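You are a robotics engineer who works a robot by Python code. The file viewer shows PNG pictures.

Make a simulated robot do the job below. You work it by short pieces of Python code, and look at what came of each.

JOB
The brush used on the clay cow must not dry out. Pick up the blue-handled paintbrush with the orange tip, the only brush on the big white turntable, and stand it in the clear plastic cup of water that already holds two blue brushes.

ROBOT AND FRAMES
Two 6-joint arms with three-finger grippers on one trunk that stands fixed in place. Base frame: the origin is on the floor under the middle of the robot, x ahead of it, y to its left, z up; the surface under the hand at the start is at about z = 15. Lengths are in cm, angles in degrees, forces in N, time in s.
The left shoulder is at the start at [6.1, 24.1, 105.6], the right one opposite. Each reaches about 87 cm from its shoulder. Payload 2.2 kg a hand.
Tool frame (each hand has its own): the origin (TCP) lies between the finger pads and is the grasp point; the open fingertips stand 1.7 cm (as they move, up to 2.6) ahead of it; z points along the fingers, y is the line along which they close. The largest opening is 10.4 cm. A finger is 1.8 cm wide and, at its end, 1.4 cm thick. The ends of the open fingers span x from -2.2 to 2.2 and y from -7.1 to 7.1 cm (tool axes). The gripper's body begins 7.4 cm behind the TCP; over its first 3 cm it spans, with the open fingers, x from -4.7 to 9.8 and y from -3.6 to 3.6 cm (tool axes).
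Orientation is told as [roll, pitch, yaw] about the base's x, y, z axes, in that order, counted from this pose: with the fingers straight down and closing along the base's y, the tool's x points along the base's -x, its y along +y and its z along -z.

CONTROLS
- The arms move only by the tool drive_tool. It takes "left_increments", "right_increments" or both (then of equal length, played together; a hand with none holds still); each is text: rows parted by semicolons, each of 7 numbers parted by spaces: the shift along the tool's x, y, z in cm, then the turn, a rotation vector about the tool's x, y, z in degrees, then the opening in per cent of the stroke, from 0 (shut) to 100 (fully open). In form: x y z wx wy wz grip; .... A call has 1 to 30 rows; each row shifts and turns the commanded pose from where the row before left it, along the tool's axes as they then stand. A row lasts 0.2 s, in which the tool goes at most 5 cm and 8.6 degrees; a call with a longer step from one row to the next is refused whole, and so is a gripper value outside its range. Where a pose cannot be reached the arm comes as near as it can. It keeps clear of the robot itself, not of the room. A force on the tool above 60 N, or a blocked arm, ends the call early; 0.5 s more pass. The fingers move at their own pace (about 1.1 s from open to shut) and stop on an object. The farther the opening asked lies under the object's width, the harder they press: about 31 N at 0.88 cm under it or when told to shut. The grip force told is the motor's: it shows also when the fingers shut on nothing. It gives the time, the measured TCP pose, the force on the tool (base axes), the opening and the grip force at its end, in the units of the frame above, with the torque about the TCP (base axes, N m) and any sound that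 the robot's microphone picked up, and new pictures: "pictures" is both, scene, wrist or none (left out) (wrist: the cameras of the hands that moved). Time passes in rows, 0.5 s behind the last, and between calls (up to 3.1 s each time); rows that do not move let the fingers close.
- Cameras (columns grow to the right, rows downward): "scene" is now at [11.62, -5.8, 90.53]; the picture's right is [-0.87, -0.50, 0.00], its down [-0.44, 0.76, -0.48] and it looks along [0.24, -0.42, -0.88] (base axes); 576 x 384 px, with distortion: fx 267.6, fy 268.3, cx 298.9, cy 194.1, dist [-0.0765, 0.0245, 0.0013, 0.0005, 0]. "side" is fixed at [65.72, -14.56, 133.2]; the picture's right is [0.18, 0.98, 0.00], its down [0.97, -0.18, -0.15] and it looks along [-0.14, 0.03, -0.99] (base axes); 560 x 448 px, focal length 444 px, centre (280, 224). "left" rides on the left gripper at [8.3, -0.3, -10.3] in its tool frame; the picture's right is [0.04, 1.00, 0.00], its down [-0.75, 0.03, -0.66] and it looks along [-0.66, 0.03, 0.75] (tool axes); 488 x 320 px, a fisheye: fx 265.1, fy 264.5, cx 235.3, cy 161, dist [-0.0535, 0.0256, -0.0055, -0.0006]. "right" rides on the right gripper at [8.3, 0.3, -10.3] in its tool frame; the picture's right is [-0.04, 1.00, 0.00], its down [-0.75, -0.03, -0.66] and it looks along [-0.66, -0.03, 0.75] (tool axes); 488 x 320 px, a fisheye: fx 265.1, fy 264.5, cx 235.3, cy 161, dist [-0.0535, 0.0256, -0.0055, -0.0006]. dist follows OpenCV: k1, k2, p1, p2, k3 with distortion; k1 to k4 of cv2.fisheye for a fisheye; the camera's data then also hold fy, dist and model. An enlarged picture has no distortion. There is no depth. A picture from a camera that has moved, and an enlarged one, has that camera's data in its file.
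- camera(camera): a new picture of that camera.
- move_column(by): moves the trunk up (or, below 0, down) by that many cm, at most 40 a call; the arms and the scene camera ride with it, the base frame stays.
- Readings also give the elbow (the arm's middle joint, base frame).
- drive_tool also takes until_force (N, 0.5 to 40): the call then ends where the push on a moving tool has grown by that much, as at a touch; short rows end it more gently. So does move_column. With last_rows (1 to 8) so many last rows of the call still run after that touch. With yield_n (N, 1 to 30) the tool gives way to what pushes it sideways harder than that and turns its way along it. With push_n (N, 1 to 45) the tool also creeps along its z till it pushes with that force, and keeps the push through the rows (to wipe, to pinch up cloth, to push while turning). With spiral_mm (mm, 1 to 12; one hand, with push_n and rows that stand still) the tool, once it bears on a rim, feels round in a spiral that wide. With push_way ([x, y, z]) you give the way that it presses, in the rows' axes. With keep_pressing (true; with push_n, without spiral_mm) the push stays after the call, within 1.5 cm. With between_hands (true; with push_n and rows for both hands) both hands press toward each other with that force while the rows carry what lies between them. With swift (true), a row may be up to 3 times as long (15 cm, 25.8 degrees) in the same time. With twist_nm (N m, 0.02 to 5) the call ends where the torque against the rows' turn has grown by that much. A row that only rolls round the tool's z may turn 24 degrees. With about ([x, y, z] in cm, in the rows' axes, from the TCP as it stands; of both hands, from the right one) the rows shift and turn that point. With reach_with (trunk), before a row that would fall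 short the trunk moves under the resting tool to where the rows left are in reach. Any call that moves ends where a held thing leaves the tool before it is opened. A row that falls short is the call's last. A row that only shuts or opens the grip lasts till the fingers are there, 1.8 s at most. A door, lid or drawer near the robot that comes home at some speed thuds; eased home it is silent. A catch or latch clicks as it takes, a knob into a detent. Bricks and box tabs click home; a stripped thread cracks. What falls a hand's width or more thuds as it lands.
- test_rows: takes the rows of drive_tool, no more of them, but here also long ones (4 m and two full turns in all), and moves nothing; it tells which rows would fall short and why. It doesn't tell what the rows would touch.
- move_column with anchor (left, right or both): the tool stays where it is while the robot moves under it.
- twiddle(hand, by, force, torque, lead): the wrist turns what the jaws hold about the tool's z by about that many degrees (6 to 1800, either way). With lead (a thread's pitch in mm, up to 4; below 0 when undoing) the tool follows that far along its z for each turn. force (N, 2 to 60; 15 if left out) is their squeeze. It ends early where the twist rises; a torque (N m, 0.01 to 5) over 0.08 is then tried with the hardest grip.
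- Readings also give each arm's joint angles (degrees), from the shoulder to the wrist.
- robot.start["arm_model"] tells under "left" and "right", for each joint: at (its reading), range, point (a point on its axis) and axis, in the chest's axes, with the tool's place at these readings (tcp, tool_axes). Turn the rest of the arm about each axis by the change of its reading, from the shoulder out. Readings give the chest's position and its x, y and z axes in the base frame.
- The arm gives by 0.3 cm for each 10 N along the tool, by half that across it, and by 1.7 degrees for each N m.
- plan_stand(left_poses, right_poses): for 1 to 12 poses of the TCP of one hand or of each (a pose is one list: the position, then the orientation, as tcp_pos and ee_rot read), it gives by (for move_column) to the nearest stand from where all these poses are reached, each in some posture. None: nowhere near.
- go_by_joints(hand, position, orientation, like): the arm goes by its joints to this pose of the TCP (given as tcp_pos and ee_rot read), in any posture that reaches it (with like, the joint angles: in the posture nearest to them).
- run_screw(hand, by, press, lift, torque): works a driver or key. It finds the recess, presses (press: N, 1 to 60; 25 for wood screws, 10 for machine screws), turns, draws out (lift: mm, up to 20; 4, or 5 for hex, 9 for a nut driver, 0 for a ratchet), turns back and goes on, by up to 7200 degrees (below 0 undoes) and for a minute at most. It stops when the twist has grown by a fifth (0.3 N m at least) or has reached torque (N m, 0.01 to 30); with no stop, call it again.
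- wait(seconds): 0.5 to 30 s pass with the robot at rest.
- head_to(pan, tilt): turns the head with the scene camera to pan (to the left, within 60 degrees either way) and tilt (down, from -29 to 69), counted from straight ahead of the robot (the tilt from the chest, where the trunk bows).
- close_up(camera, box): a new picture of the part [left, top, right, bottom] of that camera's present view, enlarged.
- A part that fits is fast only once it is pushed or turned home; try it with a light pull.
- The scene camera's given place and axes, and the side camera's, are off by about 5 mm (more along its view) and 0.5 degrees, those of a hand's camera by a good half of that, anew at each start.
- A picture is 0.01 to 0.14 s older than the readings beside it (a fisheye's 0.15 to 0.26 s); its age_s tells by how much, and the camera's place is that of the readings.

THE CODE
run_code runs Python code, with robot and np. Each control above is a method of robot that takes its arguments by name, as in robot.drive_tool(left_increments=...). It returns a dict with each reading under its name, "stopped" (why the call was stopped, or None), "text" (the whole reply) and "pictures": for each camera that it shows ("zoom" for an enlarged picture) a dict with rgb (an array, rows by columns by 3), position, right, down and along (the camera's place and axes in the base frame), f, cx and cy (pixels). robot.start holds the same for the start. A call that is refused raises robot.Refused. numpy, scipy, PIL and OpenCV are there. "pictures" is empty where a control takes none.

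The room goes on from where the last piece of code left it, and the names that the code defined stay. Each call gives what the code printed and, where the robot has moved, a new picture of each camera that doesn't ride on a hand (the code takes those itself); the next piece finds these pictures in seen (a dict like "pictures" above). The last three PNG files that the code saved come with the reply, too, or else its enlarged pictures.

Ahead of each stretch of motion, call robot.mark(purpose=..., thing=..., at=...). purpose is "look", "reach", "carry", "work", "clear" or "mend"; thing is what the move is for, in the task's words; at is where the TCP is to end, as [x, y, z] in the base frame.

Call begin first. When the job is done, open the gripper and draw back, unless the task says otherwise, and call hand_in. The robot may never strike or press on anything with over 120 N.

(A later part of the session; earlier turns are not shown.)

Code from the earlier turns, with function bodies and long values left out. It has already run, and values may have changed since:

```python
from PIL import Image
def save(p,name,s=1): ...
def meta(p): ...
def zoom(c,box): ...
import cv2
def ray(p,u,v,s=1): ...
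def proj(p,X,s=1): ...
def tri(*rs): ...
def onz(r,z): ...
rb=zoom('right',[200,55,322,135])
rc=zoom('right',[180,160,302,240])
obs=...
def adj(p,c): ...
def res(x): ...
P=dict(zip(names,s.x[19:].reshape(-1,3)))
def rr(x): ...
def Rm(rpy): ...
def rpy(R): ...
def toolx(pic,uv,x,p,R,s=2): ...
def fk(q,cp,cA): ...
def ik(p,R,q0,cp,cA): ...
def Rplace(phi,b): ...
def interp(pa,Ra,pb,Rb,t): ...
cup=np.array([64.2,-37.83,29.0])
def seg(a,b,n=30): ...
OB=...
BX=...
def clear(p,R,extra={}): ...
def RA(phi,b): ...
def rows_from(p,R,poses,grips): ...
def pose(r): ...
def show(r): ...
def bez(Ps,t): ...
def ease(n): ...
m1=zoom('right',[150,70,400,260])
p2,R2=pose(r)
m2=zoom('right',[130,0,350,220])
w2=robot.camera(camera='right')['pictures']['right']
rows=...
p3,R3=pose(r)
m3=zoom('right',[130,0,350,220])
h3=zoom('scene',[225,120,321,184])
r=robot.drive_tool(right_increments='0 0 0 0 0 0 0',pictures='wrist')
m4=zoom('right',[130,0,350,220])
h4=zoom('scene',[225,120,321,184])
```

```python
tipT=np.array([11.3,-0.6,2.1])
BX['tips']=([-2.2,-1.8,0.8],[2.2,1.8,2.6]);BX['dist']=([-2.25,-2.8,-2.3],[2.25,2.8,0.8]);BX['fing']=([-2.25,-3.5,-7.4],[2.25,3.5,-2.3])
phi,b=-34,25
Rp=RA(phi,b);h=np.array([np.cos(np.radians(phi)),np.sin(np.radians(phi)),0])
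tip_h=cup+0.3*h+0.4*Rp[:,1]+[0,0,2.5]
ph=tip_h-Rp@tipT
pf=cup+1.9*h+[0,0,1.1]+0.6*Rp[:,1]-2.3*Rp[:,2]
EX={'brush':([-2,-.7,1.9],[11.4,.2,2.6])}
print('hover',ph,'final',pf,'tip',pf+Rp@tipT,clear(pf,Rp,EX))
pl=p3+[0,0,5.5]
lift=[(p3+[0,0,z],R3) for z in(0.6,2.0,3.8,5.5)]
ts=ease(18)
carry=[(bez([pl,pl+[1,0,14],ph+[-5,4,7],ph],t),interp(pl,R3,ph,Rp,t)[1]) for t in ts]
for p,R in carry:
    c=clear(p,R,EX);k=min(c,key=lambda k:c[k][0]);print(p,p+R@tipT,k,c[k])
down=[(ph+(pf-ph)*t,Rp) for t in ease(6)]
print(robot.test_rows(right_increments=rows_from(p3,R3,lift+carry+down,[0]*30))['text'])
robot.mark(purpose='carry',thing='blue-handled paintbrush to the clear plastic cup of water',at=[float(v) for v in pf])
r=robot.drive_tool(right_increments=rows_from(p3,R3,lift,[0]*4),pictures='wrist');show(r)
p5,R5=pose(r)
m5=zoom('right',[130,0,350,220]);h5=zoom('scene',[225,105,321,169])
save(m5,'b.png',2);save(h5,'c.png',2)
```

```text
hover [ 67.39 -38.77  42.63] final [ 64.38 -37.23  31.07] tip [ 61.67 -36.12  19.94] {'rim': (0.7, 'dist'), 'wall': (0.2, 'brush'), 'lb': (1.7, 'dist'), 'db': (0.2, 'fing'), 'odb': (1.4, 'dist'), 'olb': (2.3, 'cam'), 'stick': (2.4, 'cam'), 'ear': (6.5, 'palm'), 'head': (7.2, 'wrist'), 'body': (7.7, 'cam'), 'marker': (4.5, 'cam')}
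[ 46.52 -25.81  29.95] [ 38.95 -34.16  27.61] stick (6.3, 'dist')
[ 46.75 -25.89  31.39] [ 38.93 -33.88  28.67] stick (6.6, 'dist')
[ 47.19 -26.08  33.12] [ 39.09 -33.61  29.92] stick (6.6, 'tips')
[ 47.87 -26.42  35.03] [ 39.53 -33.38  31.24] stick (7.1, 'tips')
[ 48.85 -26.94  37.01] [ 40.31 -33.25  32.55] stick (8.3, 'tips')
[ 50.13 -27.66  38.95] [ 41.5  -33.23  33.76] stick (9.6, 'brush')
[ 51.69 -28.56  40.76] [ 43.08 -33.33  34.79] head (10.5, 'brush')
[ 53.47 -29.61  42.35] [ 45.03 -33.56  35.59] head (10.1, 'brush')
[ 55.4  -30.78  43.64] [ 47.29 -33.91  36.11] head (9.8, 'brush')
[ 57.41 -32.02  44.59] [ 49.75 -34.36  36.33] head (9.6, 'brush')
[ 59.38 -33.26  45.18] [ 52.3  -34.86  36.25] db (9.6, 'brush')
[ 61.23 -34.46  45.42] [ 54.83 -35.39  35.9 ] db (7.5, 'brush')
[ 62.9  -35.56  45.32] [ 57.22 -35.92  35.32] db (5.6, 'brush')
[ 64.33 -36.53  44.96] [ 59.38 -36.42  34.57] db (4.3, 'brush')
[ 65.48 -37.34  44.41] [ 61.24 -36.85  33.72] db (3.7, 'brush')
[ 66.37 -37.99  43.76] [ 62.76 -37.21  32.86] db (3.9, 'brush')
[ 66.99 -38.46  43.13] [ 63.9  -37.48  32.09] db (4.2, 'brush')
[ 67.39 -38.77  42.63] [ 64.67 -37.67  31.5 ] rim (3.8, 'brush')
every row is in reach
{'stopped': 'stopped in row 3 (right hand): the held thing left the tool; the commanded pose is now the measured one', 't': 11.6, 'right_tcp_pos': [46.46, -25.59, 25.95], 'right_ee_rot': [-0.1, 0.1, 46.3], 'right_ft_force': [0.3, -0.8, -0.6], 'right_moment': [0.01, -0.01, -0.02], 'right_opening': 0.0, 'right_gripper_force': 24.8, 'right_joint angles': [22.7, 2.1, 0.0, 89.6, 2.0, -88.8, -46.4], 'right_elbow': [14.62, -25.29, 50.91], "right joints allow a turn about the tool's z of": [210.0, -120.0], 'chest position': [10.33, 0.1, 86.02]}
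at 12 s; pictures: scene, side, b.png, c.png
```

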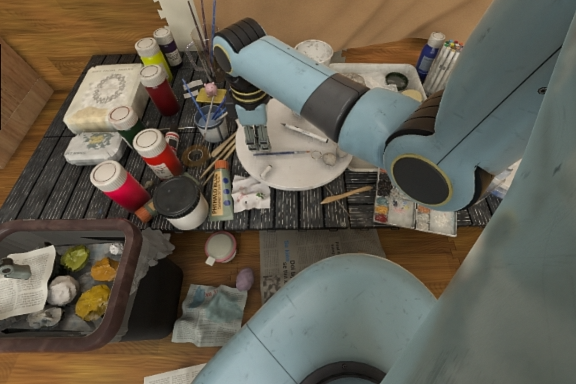

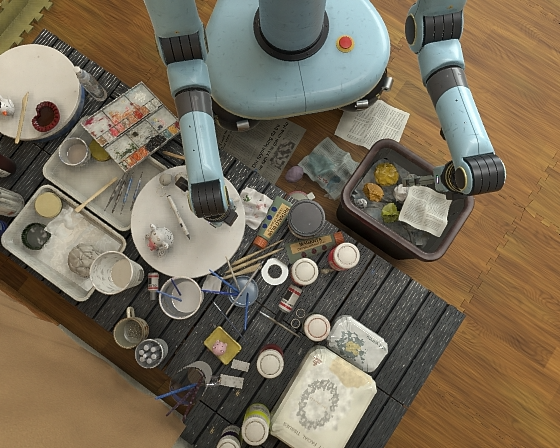

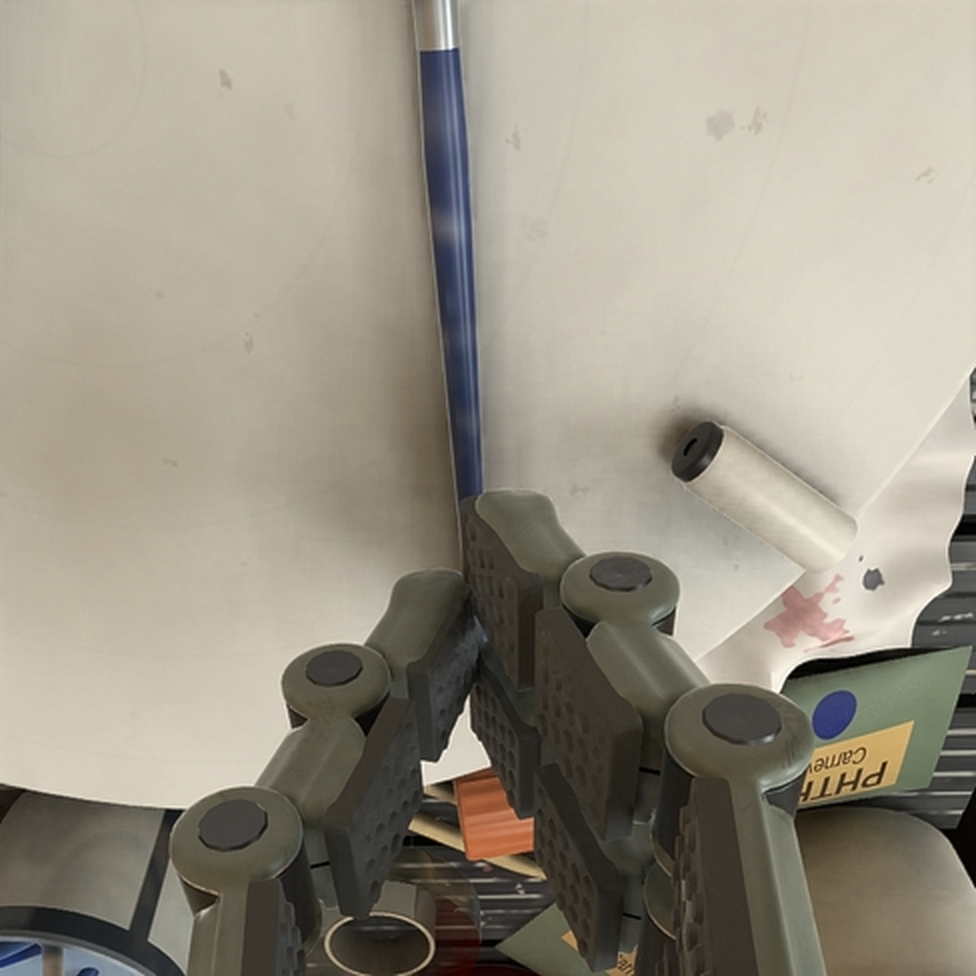

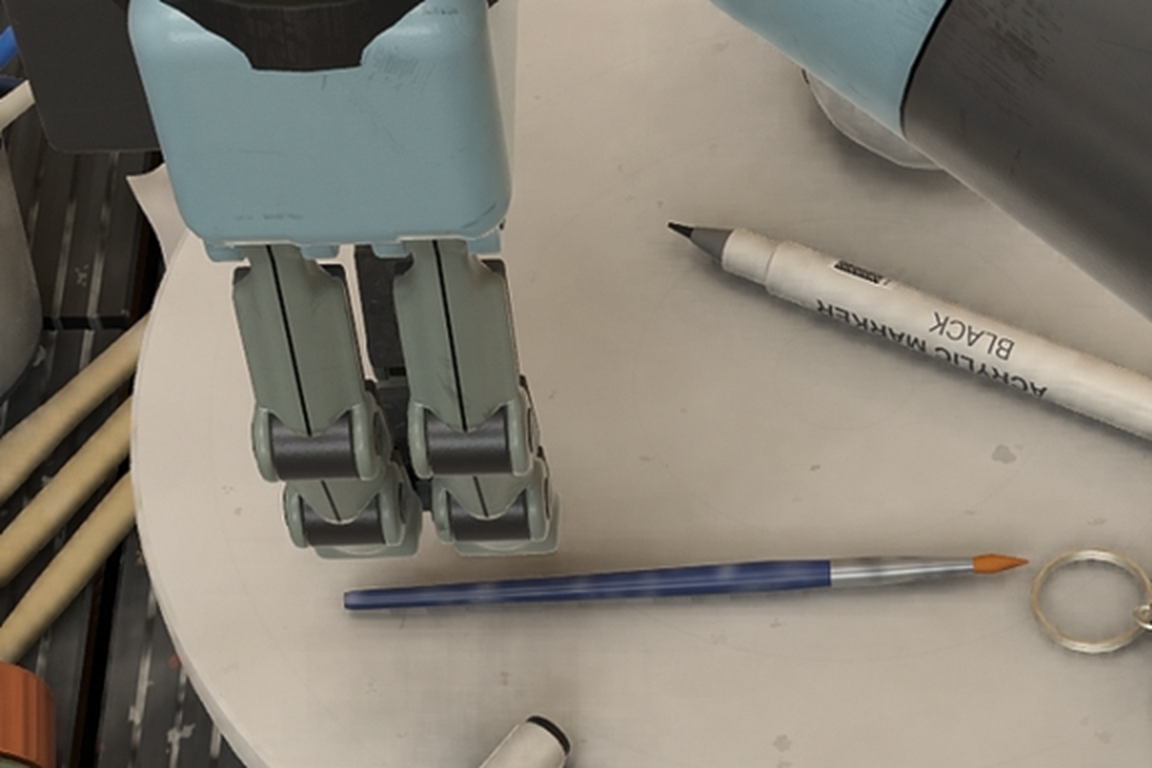

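```python
im=m3['rgb'].astype(float)
for v in range(26,356,14):
    row=im[v,215:265];bl=(row[:,2]-row[:,0])/(row.sum(1)+20)
    bg=np.median(bl[:8]);top=np.sort(bl)[-4]
    k=np.where(bl>bg+0.35*(top-bg))[0]
    a=R3.T@(onz(ray(m3,215+k[0],v+.5),21.18)-p3);c=R3.T@(onz(ray(m3,215+k[-1]+1,v+.5),21.18)-p3)
    print(round((a[0]+c[0])/2+1.95,1),round(c[1]-a[1],2),end=' | ')
print()
print([R5.T@(onz(ray(m5,*a,2),21.2)-p5) for a in[(439,50),(452,250),(469,490)]])
f1=zoom('right',[200,95,282,177]);save(f1,'a.png',2)
l1=robot.camera(camera='left')['pictures']['left'];save(l1,'b.png',2)
print(proj(l1,p5,2))
```

```text
9.1 0.53 | 8.8 0.54 | 8.6 0.57 | 8.3 0.58 | 8.0 0.61 | 7.7 0.57 | 7.4 0.58 | 7.1 0.57 | 6.8 0.58 | 6.5 0.57 | 6.1 0.55 | 5.8 0.53 | 5.4 0.52 | 5.0 0.5 | 4.6 0.51 | 4.2 0.52 | 3.7 0.44 | 3.3 0.45 | 2.8 0.4 | 2.3 0.47 | 1.8 0.42 | 1.2 0.4 | 0.6 0.34 | 0.0 0.31 | 
[array([ 7.13, -0.  ,  4.76]), array([4.73, 0.06, 4.76]), array([0.88, 0.18, 4.75])]
[[-134.78  233.12]]
at 12 s; pictures: a.png, b.png
```

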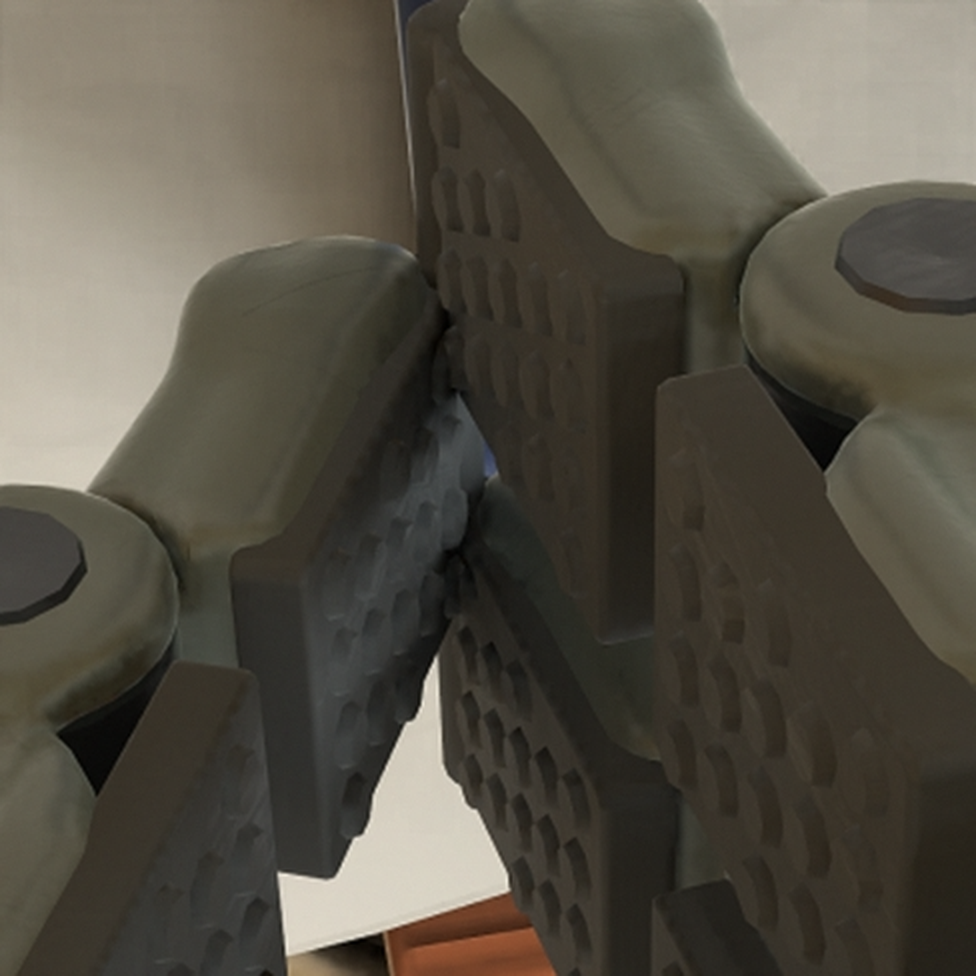

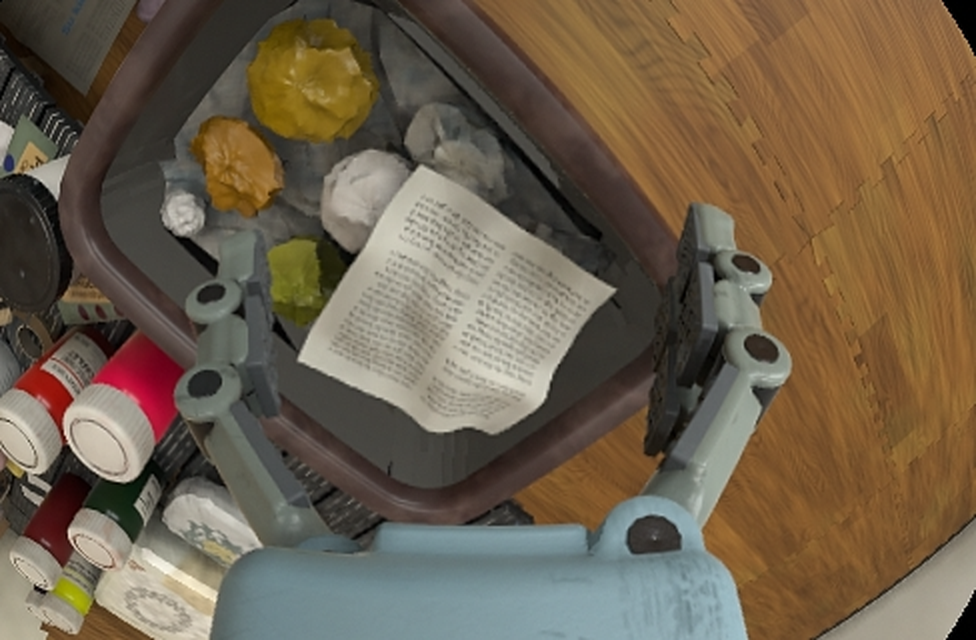

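```python
g2=p5+R5@[2.7,0.09,2.5]
robot.mark(purpose='mend',thing='blue-handled paintbrush with the orange tip',at=[float(v) for v in g2])
rows='0.5 0.02 0.1 0 0 -0.2 15; 1.0 0.04 0.4 0 0 -0.3 15; 0.9 0.04 0.7 0 0 -0.2 15; 0.3 0.01 0.6 0 0 0 15; 0 0 0.3 0 0 0 15; '+'; '.join(['0 0 0.12 0 0 0 15']*7)
r=robot.drive_tool(right_increments=rows,until_force=2.0,pictures='wrist');show(r)
p6,R6=pose(r)
m6=zoom('right',[130,0,350,220]);save(m6,'a.png',2)
if abs(p6[2]-23.43)<0.15:
    r=robot.drive_tool(right_increments='0 0 0 0 0 0 2.7',pictures='wrist');show(r)
p7,R7=pose(r)
m7=zoom('right',[130,0,350,220]);h7=zoom('scene',[225,120,321,184])
save(m7,'b.png',2);save(h7,'c.png',2)
```

```text
{'stopped': "stopped in row 11 (right hand): the force on the tool changed by as much as was asked; the commanded pose now lies on the row's line, as far along as the tool got", 't': 14.9, 'right_tcp_pos': [44.48, -27.56, 23.36], 'right_ee_rot': [0.1, 0.2, 46.8], 'right_ft_force': [0.4, -0.9, 1.5], 'right_moment': [0.01, -0.01, -0.02], 'right_opening': 1.6, 'right_gripper_force': 0.4, 'right_joint angles': [20.3, 5.0, 0.0, 87.2, 4.9, -84.1, -47.0], 'right_elbow': [13.44, -27.0, 50.81], "right joints allow a turn about the tool's z of": [220.0, -120.0], 'chest position': [10.32, 0.1, 86.02]}
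{'stopped': None, 't': 15.8, 'right_tcp_pos': [44.48, -27.56, 23.32], 'right_ee_rot': [0.1, 0.2, 46.8], 'right_ft_force': [0.0, 0.8, 0.6], 'right_mean force': [-0.26, 0.15, 1.01], 'right_moment': [-0.02, 0.01, -0.04], 'right_opening': 0.62, 'right_gripper_force': 12.1, 'right_joint angles': [20.3, 5.0, 0.0, 87.1, 4.9, -84.1, -47.1], 'right_elbow': [13.28, -26.78, 50.99], "right joints allow a turn about the tool's z of": [220.0, -120.0], 'chest position': [10.33, 0.1, 86.02]}
at 16 s; pictures: scene, side, a.png, b.png, c.png
```

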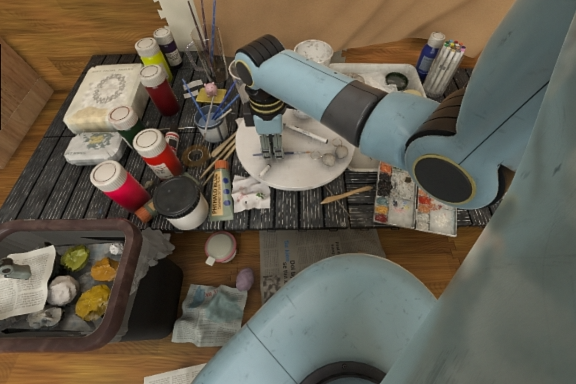

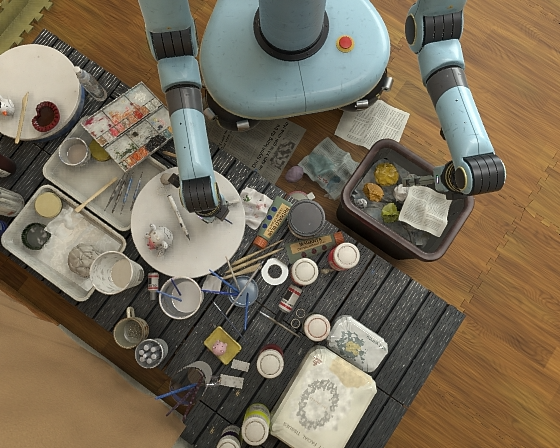

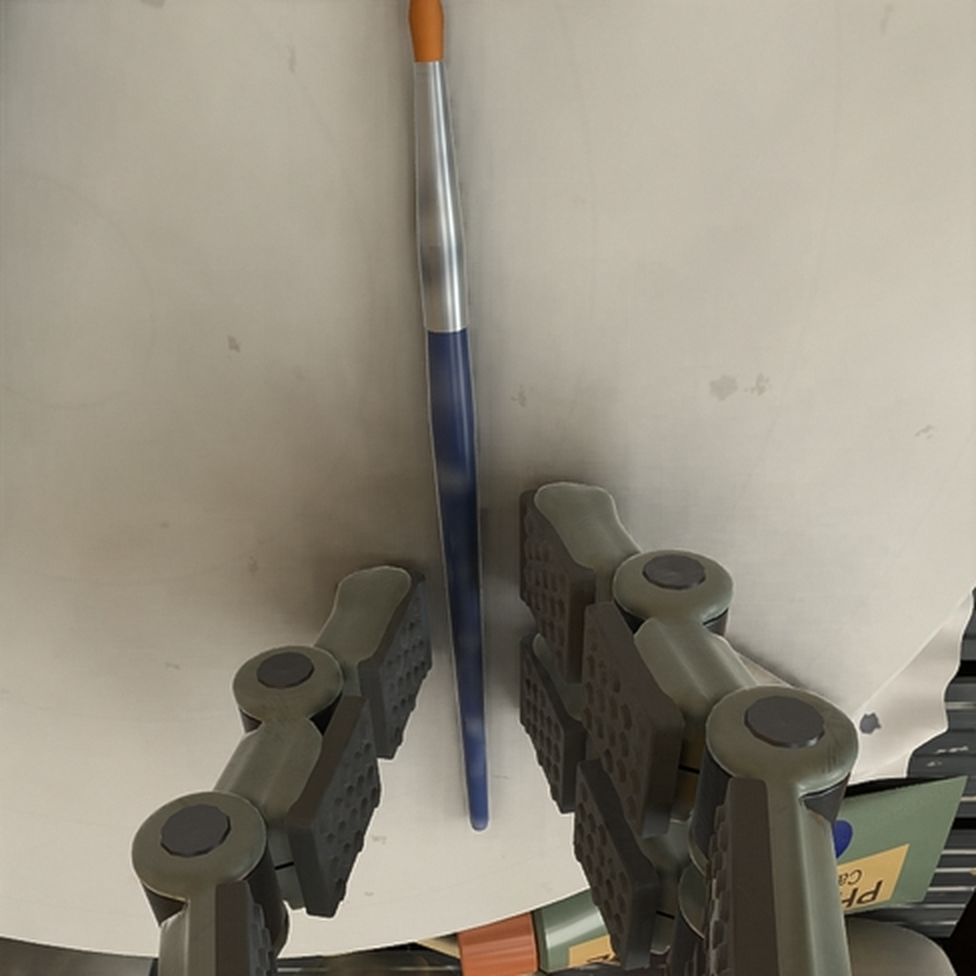

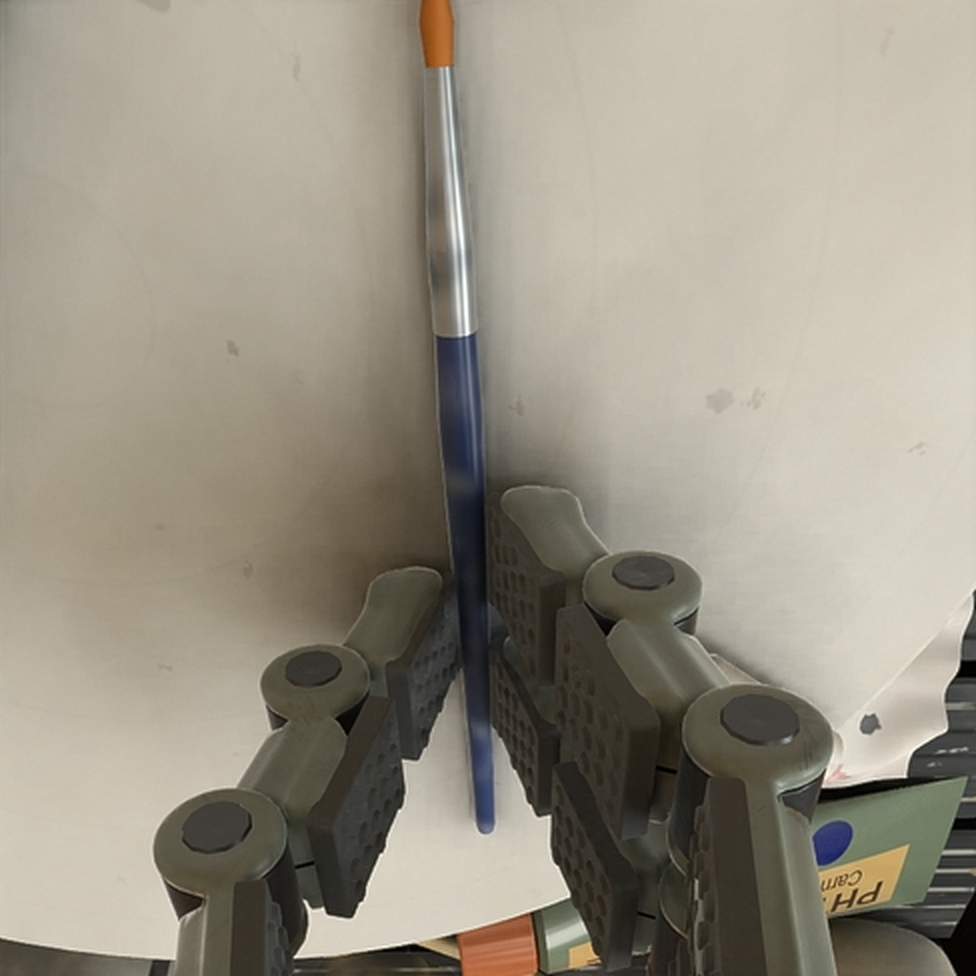

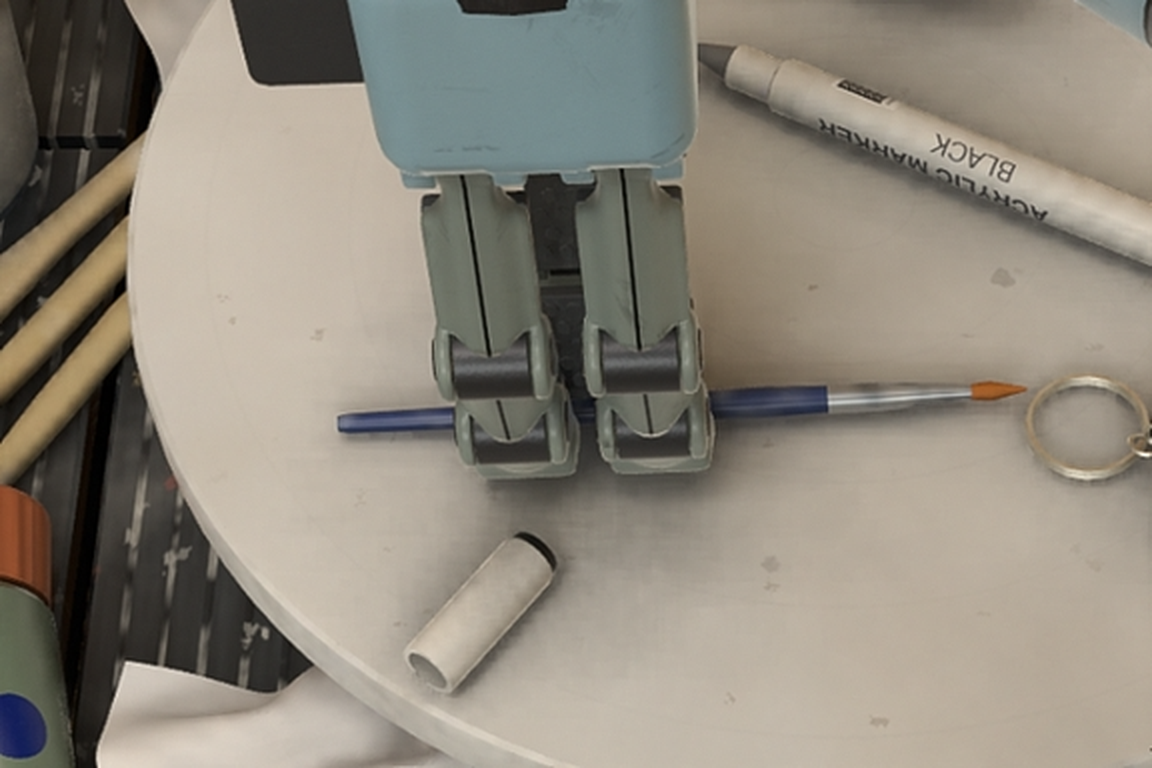

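```python
e_=R7.T@(onz(ray(m7,486,832,2),21.1)-p7);f_=R7.T@(onz(ray(m7,439,66,2),21.15)-p7)
u=(f_-e_)/np.linalg.norm(f_-e_);tipT=e_+13.4*u;print(e_,f_,tipT)
EX={'brush':([e_[0],-.35,1.95],[tipT[0],.35,2.5])}
from scipy.optimize import minimize
def fin(x,b):
    phi,gh,gy,gz=x;R=RA(phi,b);h=np.array([np.cos(np.radians(phi)),np.sin(np.radians(phi)),0])
    return cup+gh*h+[0,0,gz]+gy*R[:,1]-2.2*R[:,2],R
def cl(p,R):
    out=[]
    for n,(X,r_) in OB.items():
        T=(X-p)@R
        for bn,(lo,hi) in {**BX,**EX}.items():
            D=np.maximum(np.array(lo)-T,T-np.array(hi))
            out.append((np.linalg.norm(np.maximum(0,D),axis=1)+np.minimum(0,D.max(1))).min()-r_)
    return np.array(out)
for b in(20,25,28,32):
    s=minimize(lambda x:x[3],[-36,1.7,.6,1.5],constraints={'type':'ineq','fun':lambda x:cl(*fin(x,b))-.55},bounds=[(-38,-25),(0,3),(-1,1),(-3,3)],method='SLSQP')
    p,R=fin(s.x,b);print(b,s.x,p,'tip',p+R@tipT,clear(p,R,EX))
```

```text
[-5.38  0.25  2.2 ] [7.   0.03 2.19] [8.02 0.01 2.19]
20 [-36.46   2.65   0.91   1.32] [ 65.22 -37.44  31.07] tip [ 64.67 -37.03  22.78] {'rim': (0.5, 'fing'), 'wall': (0.6, 'dist'), 'lb': (1.5, 'dist'), 'db': (0.6, 'fing'), 'odb': (1.5, 'fing'), 'olb': (1.0, 'cam'), 'stick': (1.5, 'cam'), 'ear': (6.7, 'palm'), 'head': (7.2, 'wrist'), 'body': (8.3, 'cam'), 'marker': (4.9, 'cam')}
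25 [-36.39   2.69   0.95   0.88] [ 65.32 -37.48  30.81] tip [ 64.2  -36.64  22.61] {'rim': (0.6, 'dist'), 'wall': (0.6, 'dist'), 'lb': (1.5, 'dist'), 'db': (0.6, 'fing'), 'odb': (1.6, 'dist'), 'olb': (1.3, 'cam'), 'stick': (1.5, 'cam'), 'ear': (7.0, 'palm'), 'head': (7.6, 'wrist'), 'body': (8.4, 'cam'), 'marker': (5.2, 'cam')}
28 [-36.71   2.67   0.9    0.62] [ 65.32 -37.54  30.65] tip [ 63.86 -36.44  22.54] {'rim': (0.5, 'fing'), 'wall': (0.6, 'dist'), 'lb': (1.4, 'dist'), 'db': (0.6, 'fing'), 'odb': (1.6, 'dist'), 'olb': (1.5, 'cam'), 'stick': (1.5, 'cam'), 'ear': (7.1, 'palm'), 'head': (7.9, 'wrist'), 'body': (8.5, 'cam'), 'marker': (5.4, 'cam')}
32 [-38.     2.56   0.83   0.27] [ 65.26 -37.6   30.44] tip [ 63.38 -36.12  22.47] {'rim': (0.6, 'dist'), 'wall': (0.5, 'dist'), 'lb': (1.4, 'dist'), 'db': (0.6, 'fing'), 'odb': (1.6, 'dist'), 'olb': (1.8, 'cam'), 'stick': (1.2, 'cam'), 'ear': (7.4, 'palm'), 'head': (8.4, 'wrist'), 'body': (8.9, 'cam'), 'marker': (6.0, 'cam')}
at 16 s; pictures: none, as the robot has not moved
```

```python
pf,Rp=fin([-36,2.2,.85,1.15],25);h=np.array([np.cos(np.radians(-36)),np.sin(np.radians(-36)),0])
ph=pf+[0,0,8.5]+0.8*h
print(pf,ph,ph+Rp@tipT,clear(pf,Rp,EX))
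pl=p7+[0,0,3.0]
lift=[(p7+[0,0,z],R7) for z in(0.4,1.5,3.0)]
ts=ease(18)
carry=[(bez([pl,pl+[1,0,14],ph+[-5,4,6],ph],t),interp(pl,R7,ph,Rp,t)[1]) for t in ts]
print([round(cl(p,R).min(),1) for p,R in carry],[round((p+R@tipT)[2],1) for p,R in carry])
rows=rows_from(p7,R7,lift+carry,[2.7]*21)
tt=robot.test_rows(right_increments=rows)['text'];print(tt)
assert 'every row' in tt and min(cl(p,R).min() for p,R in carry)>2.5
robot.mark(purpose='carry',thing='blue-handled paintbrush to the clear plastic cup of water',at=[float(v) for v in pf])
r=robot.drive_tool(right_increments=rows,pictures='wrist');show(r)
p8,R8=pose(r)
w8=robot.camera(camera='right')['pictures']['right'];h8=zoom('scene',[190,25,310,115]);s8=zoom('side',[125,250,245,346])
save(w8,'a.png',2);save(h8,'b.png',2);save(s8,'c.png',2)
```

```text
[ 64.87 -37.26  31.08] [ 65.51 -37.73  39.58] [ 64.39 -36.9   31.38] {'rim': (0.7, 'dist'), 'wall': (0.7, 'dist'), 'lb': (1.7, 'dist'), 'db': (0.5, 'fing'), 'odb': (1.6, 'dist'), 'olb': (1.8, 'cam'), 'stick': (1.7, 'cam'), 'ear': (6.9, 'palm'), 'head': (7.7, 'wrist'), 'body': (8.3, 'cam'), 'marker': (5.1, 'cam')}
[np.float64(5.3), np.float64(6.1), np.float64(6.6), np.float64(6.1), np.float64(6.4), np.float64(7.6), np.float64(8.8), np.float64(9.2), np.float64(9.1), np.float64(9.2), np.float64(8.7), np.float64(6.9), np.float64(5.4), np.float64(4.3), np.float64(3.8), np.float64(3.9), np.float64(4.1), np.float64(4.0)] [np.float64(25.0), np.float64(26.2), np.float64(27.5), np.float64(29.0), np.float64(30.4), np.float64(31.7), np.float64(32.9), np.float64(33.8), np.float64(34.4), np.float64(34.8), np.float64(34.9), np.float64(34.7), np.float64(34.3), np.float64(33.8), np.float64(33.1), np.float64(32.5), np.float64(31.9), np.float64(31.4)]
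every row is in reach
{'stopped': 'stopped in row 8 (right hand): the held thing left the tool; the commanded pose is now the measured one', 't': 17.7, 'right_tcp_pos': [46.37, -28.09, 33.56], 'right_ee_rot': [-7.9, -11.5, 33.1], 'right_ft_force': [-0.1, -0.6, -0.7], 'right_moment': [0.01, -0.05, -0.02], 'right_opening': 0.29, 'right_gripper_force': 0.0, 'right_joint angles': [14.0, 8.5, 0.0, 110.6, 7.5, -87.0, -29.4], 'right_elbow': [9.52, -29.06, 51.02], "right joints allow a turn about the tool's z of": [200.0, -140.0], 'chest position': [10.33, 0.1, 86.02]}
at 18 s; pictures: scene, side, a.png, b.png, c.png
```

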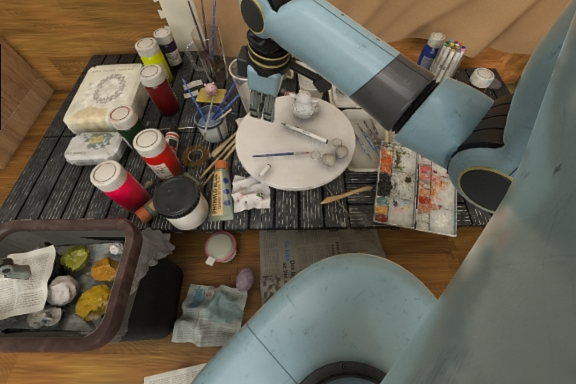

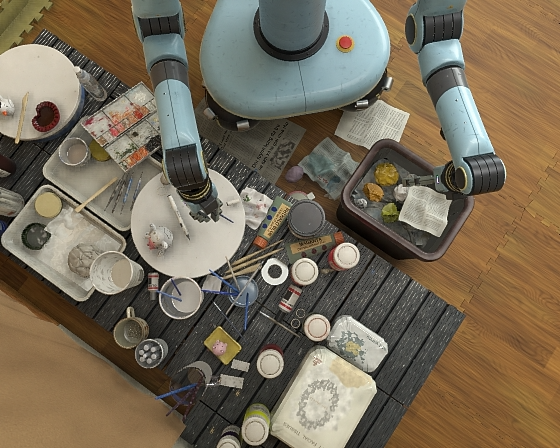

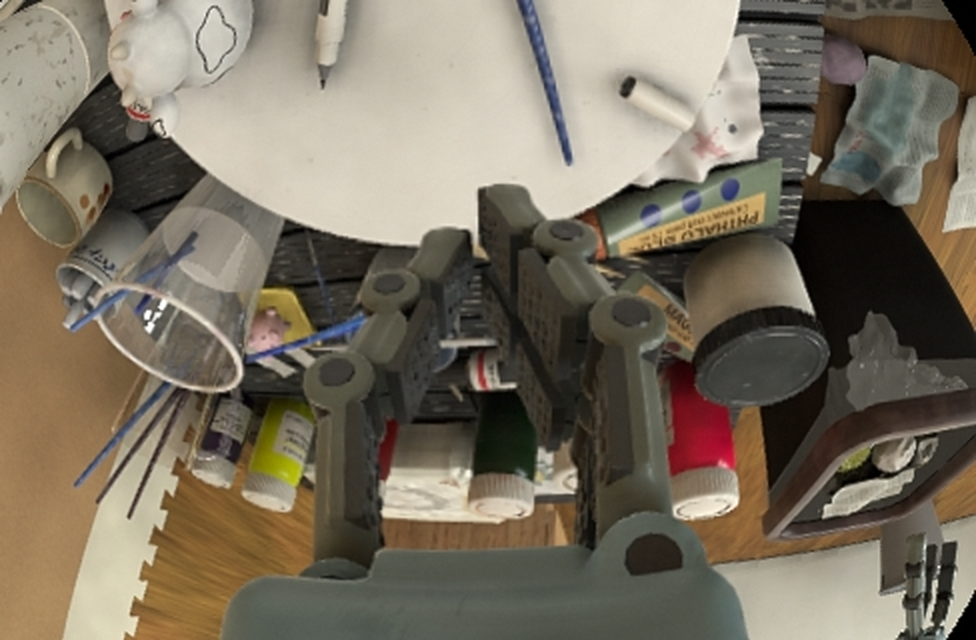

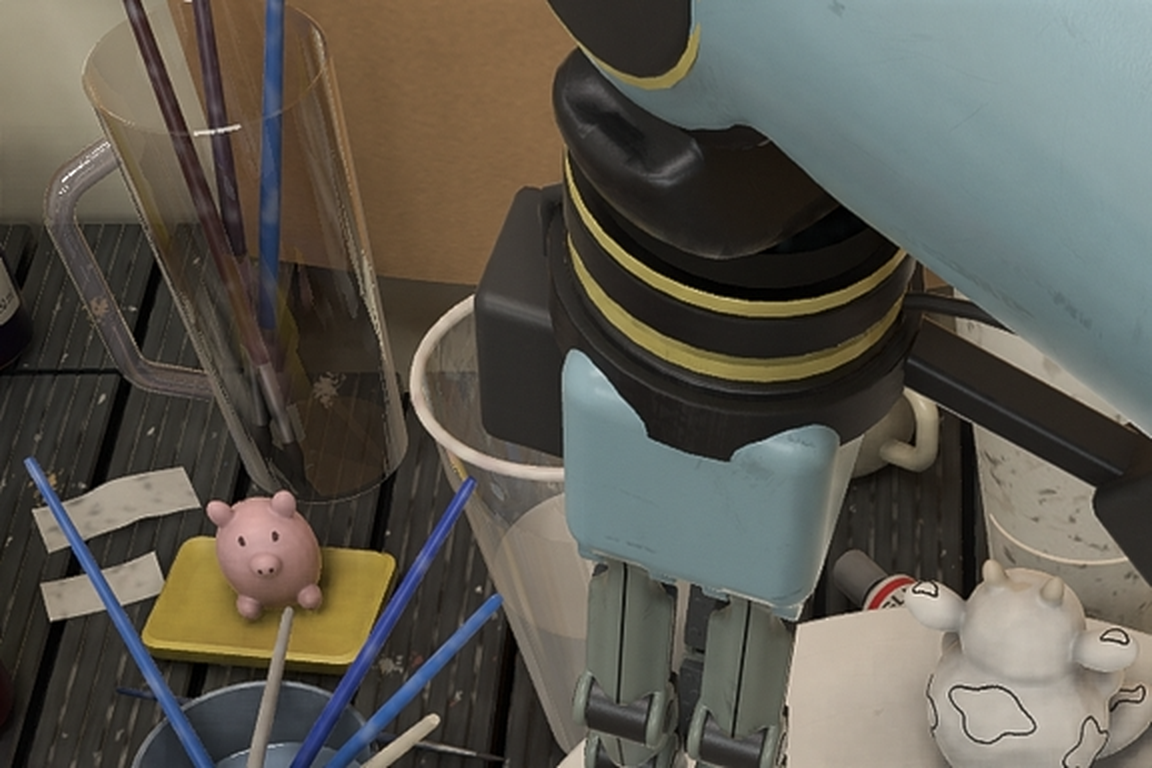

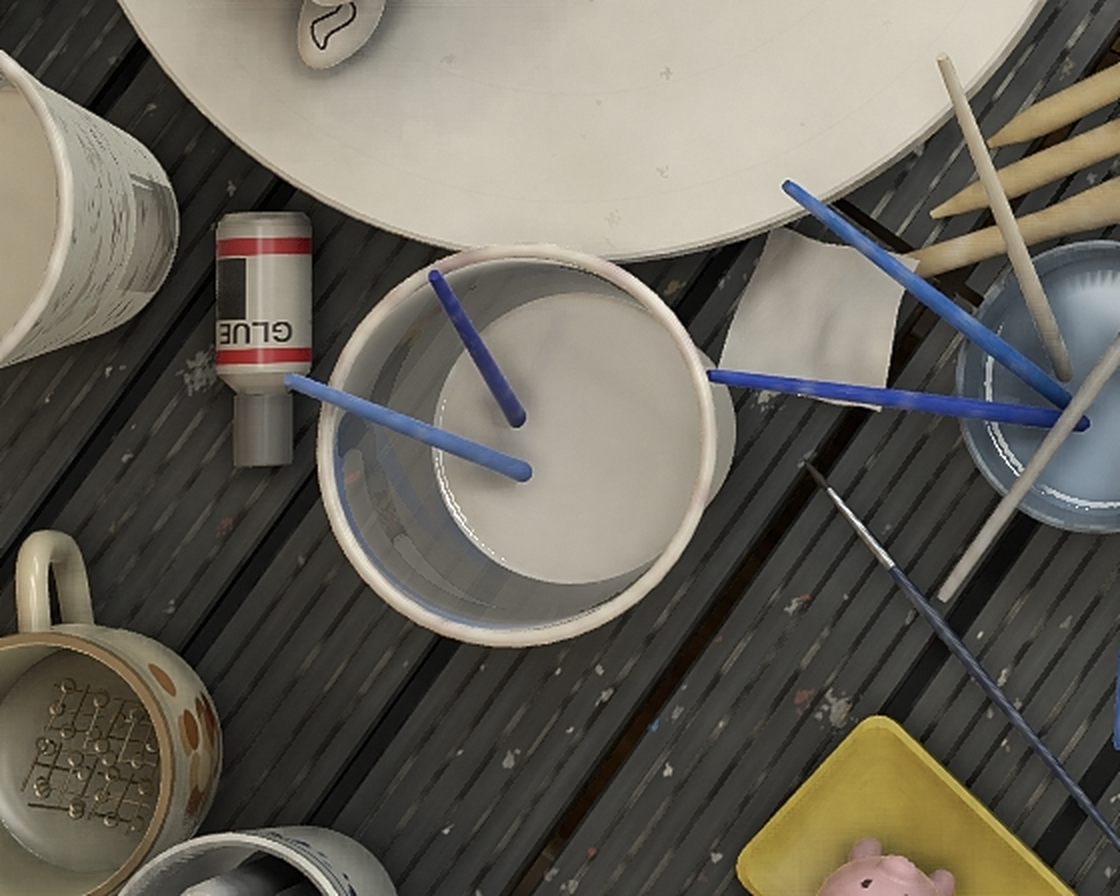

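```python
print(r['text'])
h9=zoom('scene',[225,120,321,184]);save(h9,'a.png',2)
f2=zoom('right',[200,75,282,157]);save(f2,'b.png',2)
print(proj(robot.camera(camera='left')['pictures']['left'],p8))
s9=zoom('side',[165,170,259,245]);save(s9,'c.png',2)
for pic,a,b_ in[(h7,(338,423),(1026,389))]: print(onz(ray(pic,*a,2),21.15),onz(ray(pic,*b_,2),21.15))
```

```text
t: 17.7
left_tcp_pos: [47.63, 24.06, 34.68]
left_ee_rot: [-0.1, 13.1, 0.0]
left_ft_force: [0.0, -0.3, 0.4]
left_moment: [0.03, -0.01, -0.03]
left_opening: 10.42
left_gripper_force: 0.0
left_joint angles: [33.1, 0.0, 0.0, 92.3, 0.0, -115.1, 0.0]
left_elbow: [20.99, 24.07, 51.99]
right_tcp_pos: [46.37, -28.09, 33.56]
right_ee_rot: [-7.9, -11.5, 33.1]
right_ft_force: [-0.1, -0.6, -0.7]
right_moment: [0.01, -0.05, -0.02]
right_opening: 0.29
right_gripper_force: 0.0
right_joint angles: [14.0, 8.5, 0.0, 110.6, 7.5, -87.0, -29.4]
right_elbow: [9.52, -29.06, 51.02]
right joints allow a turn about the tool's z of: [200.0, -140.0]
trunk travel left (down, up): [-5.2, 69.0]
chest position: [10.33, 0.1, 86.02]
chest axes: [[0.9174, 0.0, -0.398], [0.0, 1.0, 0.0], [0.398, 0.0, 0.9174]]
head pan, tilt: [-45.8, 61.3]
stopped in row 8 (right hand): the held thing left the tool; the commanded pose is now the measured one
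[[-100.58  135.96]]
[ 47.78 -23.9   21.15] [ 38.9  -33.68  21.15]
at 18 s; pictures: a.png, b.png, c.png
```

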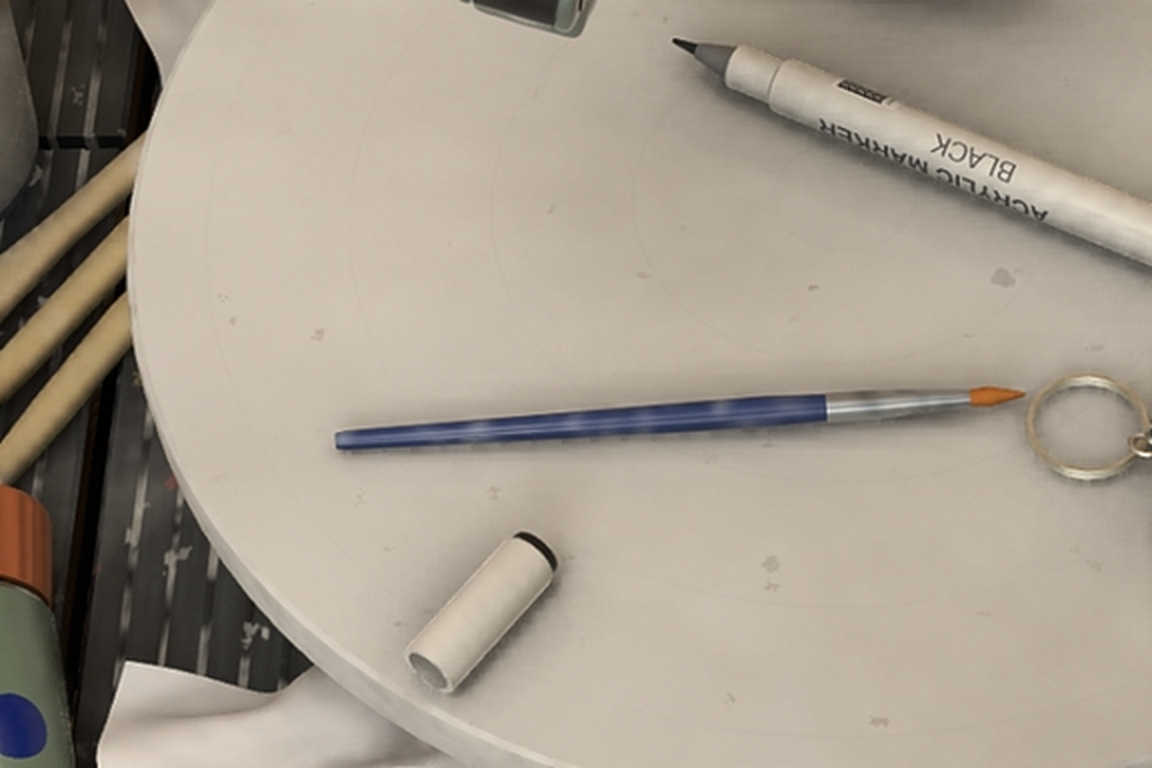

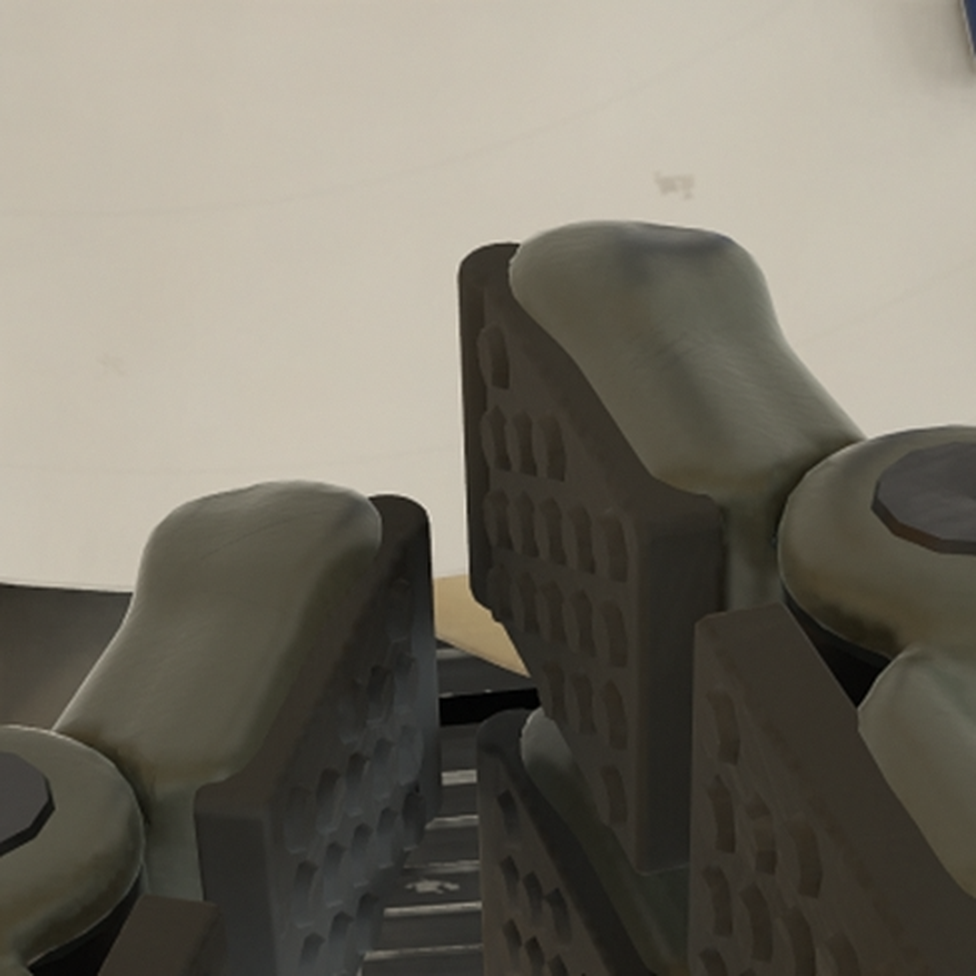

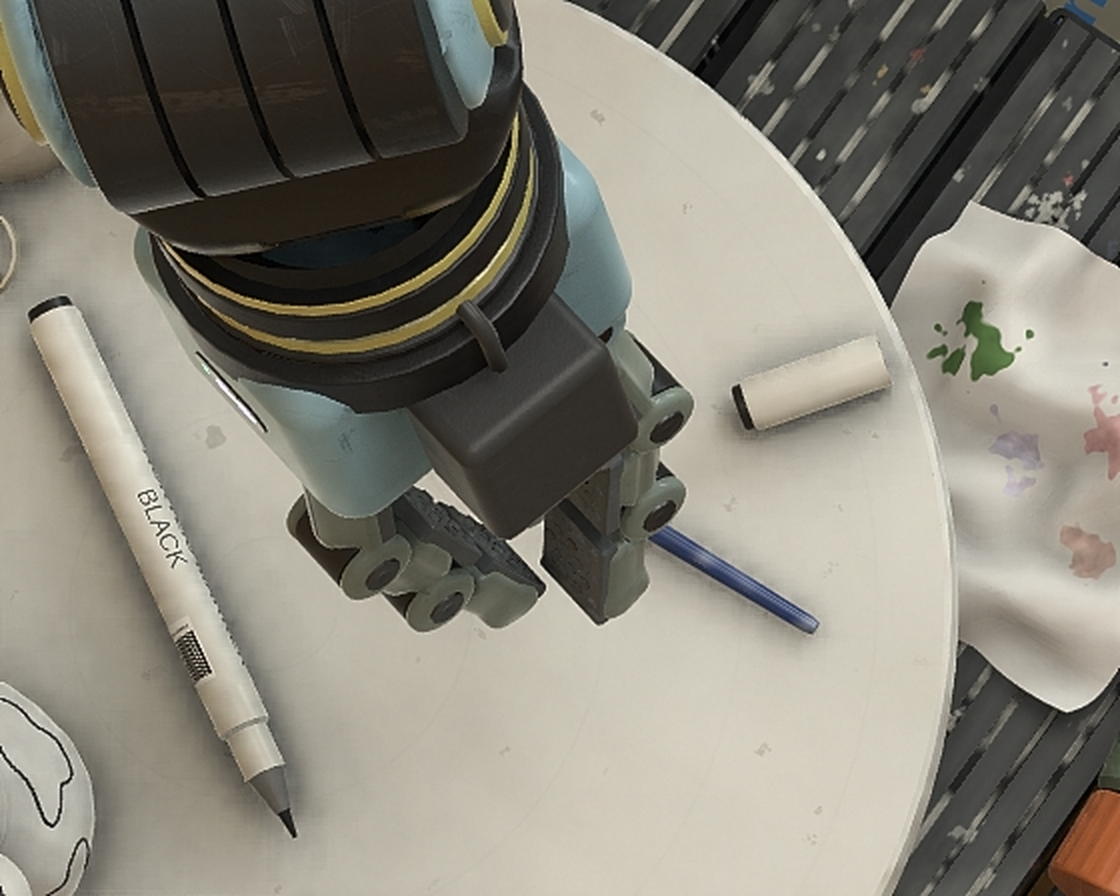

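```python
lp=np.array(r['left_tcp_pos']);lR=Rm(r['left_ee_rot'])
lz=zoom('left',[75,100,175,200]);lz2=zoom('left',[305,90,405,190]);rz=zoom('right',[150,80,340,220])
def ortho(pic,p,R,x,y0,y1,z0,z1,s=110):
    ys=np.arange(y0,y1,1/s);zs=np.arange(z0,z1,1/s);Y,Z=np.meshgrid(ys,zs)
    X=np.stack([0*Y+x,Y,Z],-1).reshape(-1,3)@R.T+p
    uv=proj(pic,X).reshape(*Y.shape,2).astype(np.float32)
    im=cv2.remap(pic['rgb'].astype(np.uint8),uv[...,0]-.5,uv[...,1]-.5,cv2.INTER_CUBIC)
    im=(255*(im/255.)**.6).astype(np.uint8)
    for z in np.arange(np.ceil(z0),z1,.5): cv2.line(im,(0,int((z-z0)*s)),(im.shape[1],int((z-z0)*s)),(255,0,0),1);cv2.putText(im,str(z),(2,int((z-z0)*s)-2),0,.4,(255,255,0))
    for y in np.arange(np.ceil(y0),y1,1): cv2.line(im,(int((y-y0)*s),0),(int((y-y0)*s),im.shape[0]),(0,200,0),1);cv2.putText(im,str(y),(int((y-y0)*s)+2,12),0,.4,(255,255,0))
    return im
Image.fromarray(np.hstack([ortho(lz,lp,lR,.9,-7.5,-3.5,-3,3),ortho(rz,p8,R8,.9,-3.5,.5,-2,4),ortho(rz,p8,R8,2.2,-.5,3.5,-2,4)])).save('a.png')
Image.fromarray((255*(lz['rgb']/255.)**.6).astype(np.uint8)).resize((976,976),Image.LANCZOS).save('b.png')
s10=zoom('side',[194,206,226,232]);Image.fromarray((255*(s10['rgb']/255.)**.7).astype(np.uint8)).resize((1120,896),Image.LANCZOS).save('c.png')
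```

```text
at 18 s; pictures: a.png, b.png, c.png
```

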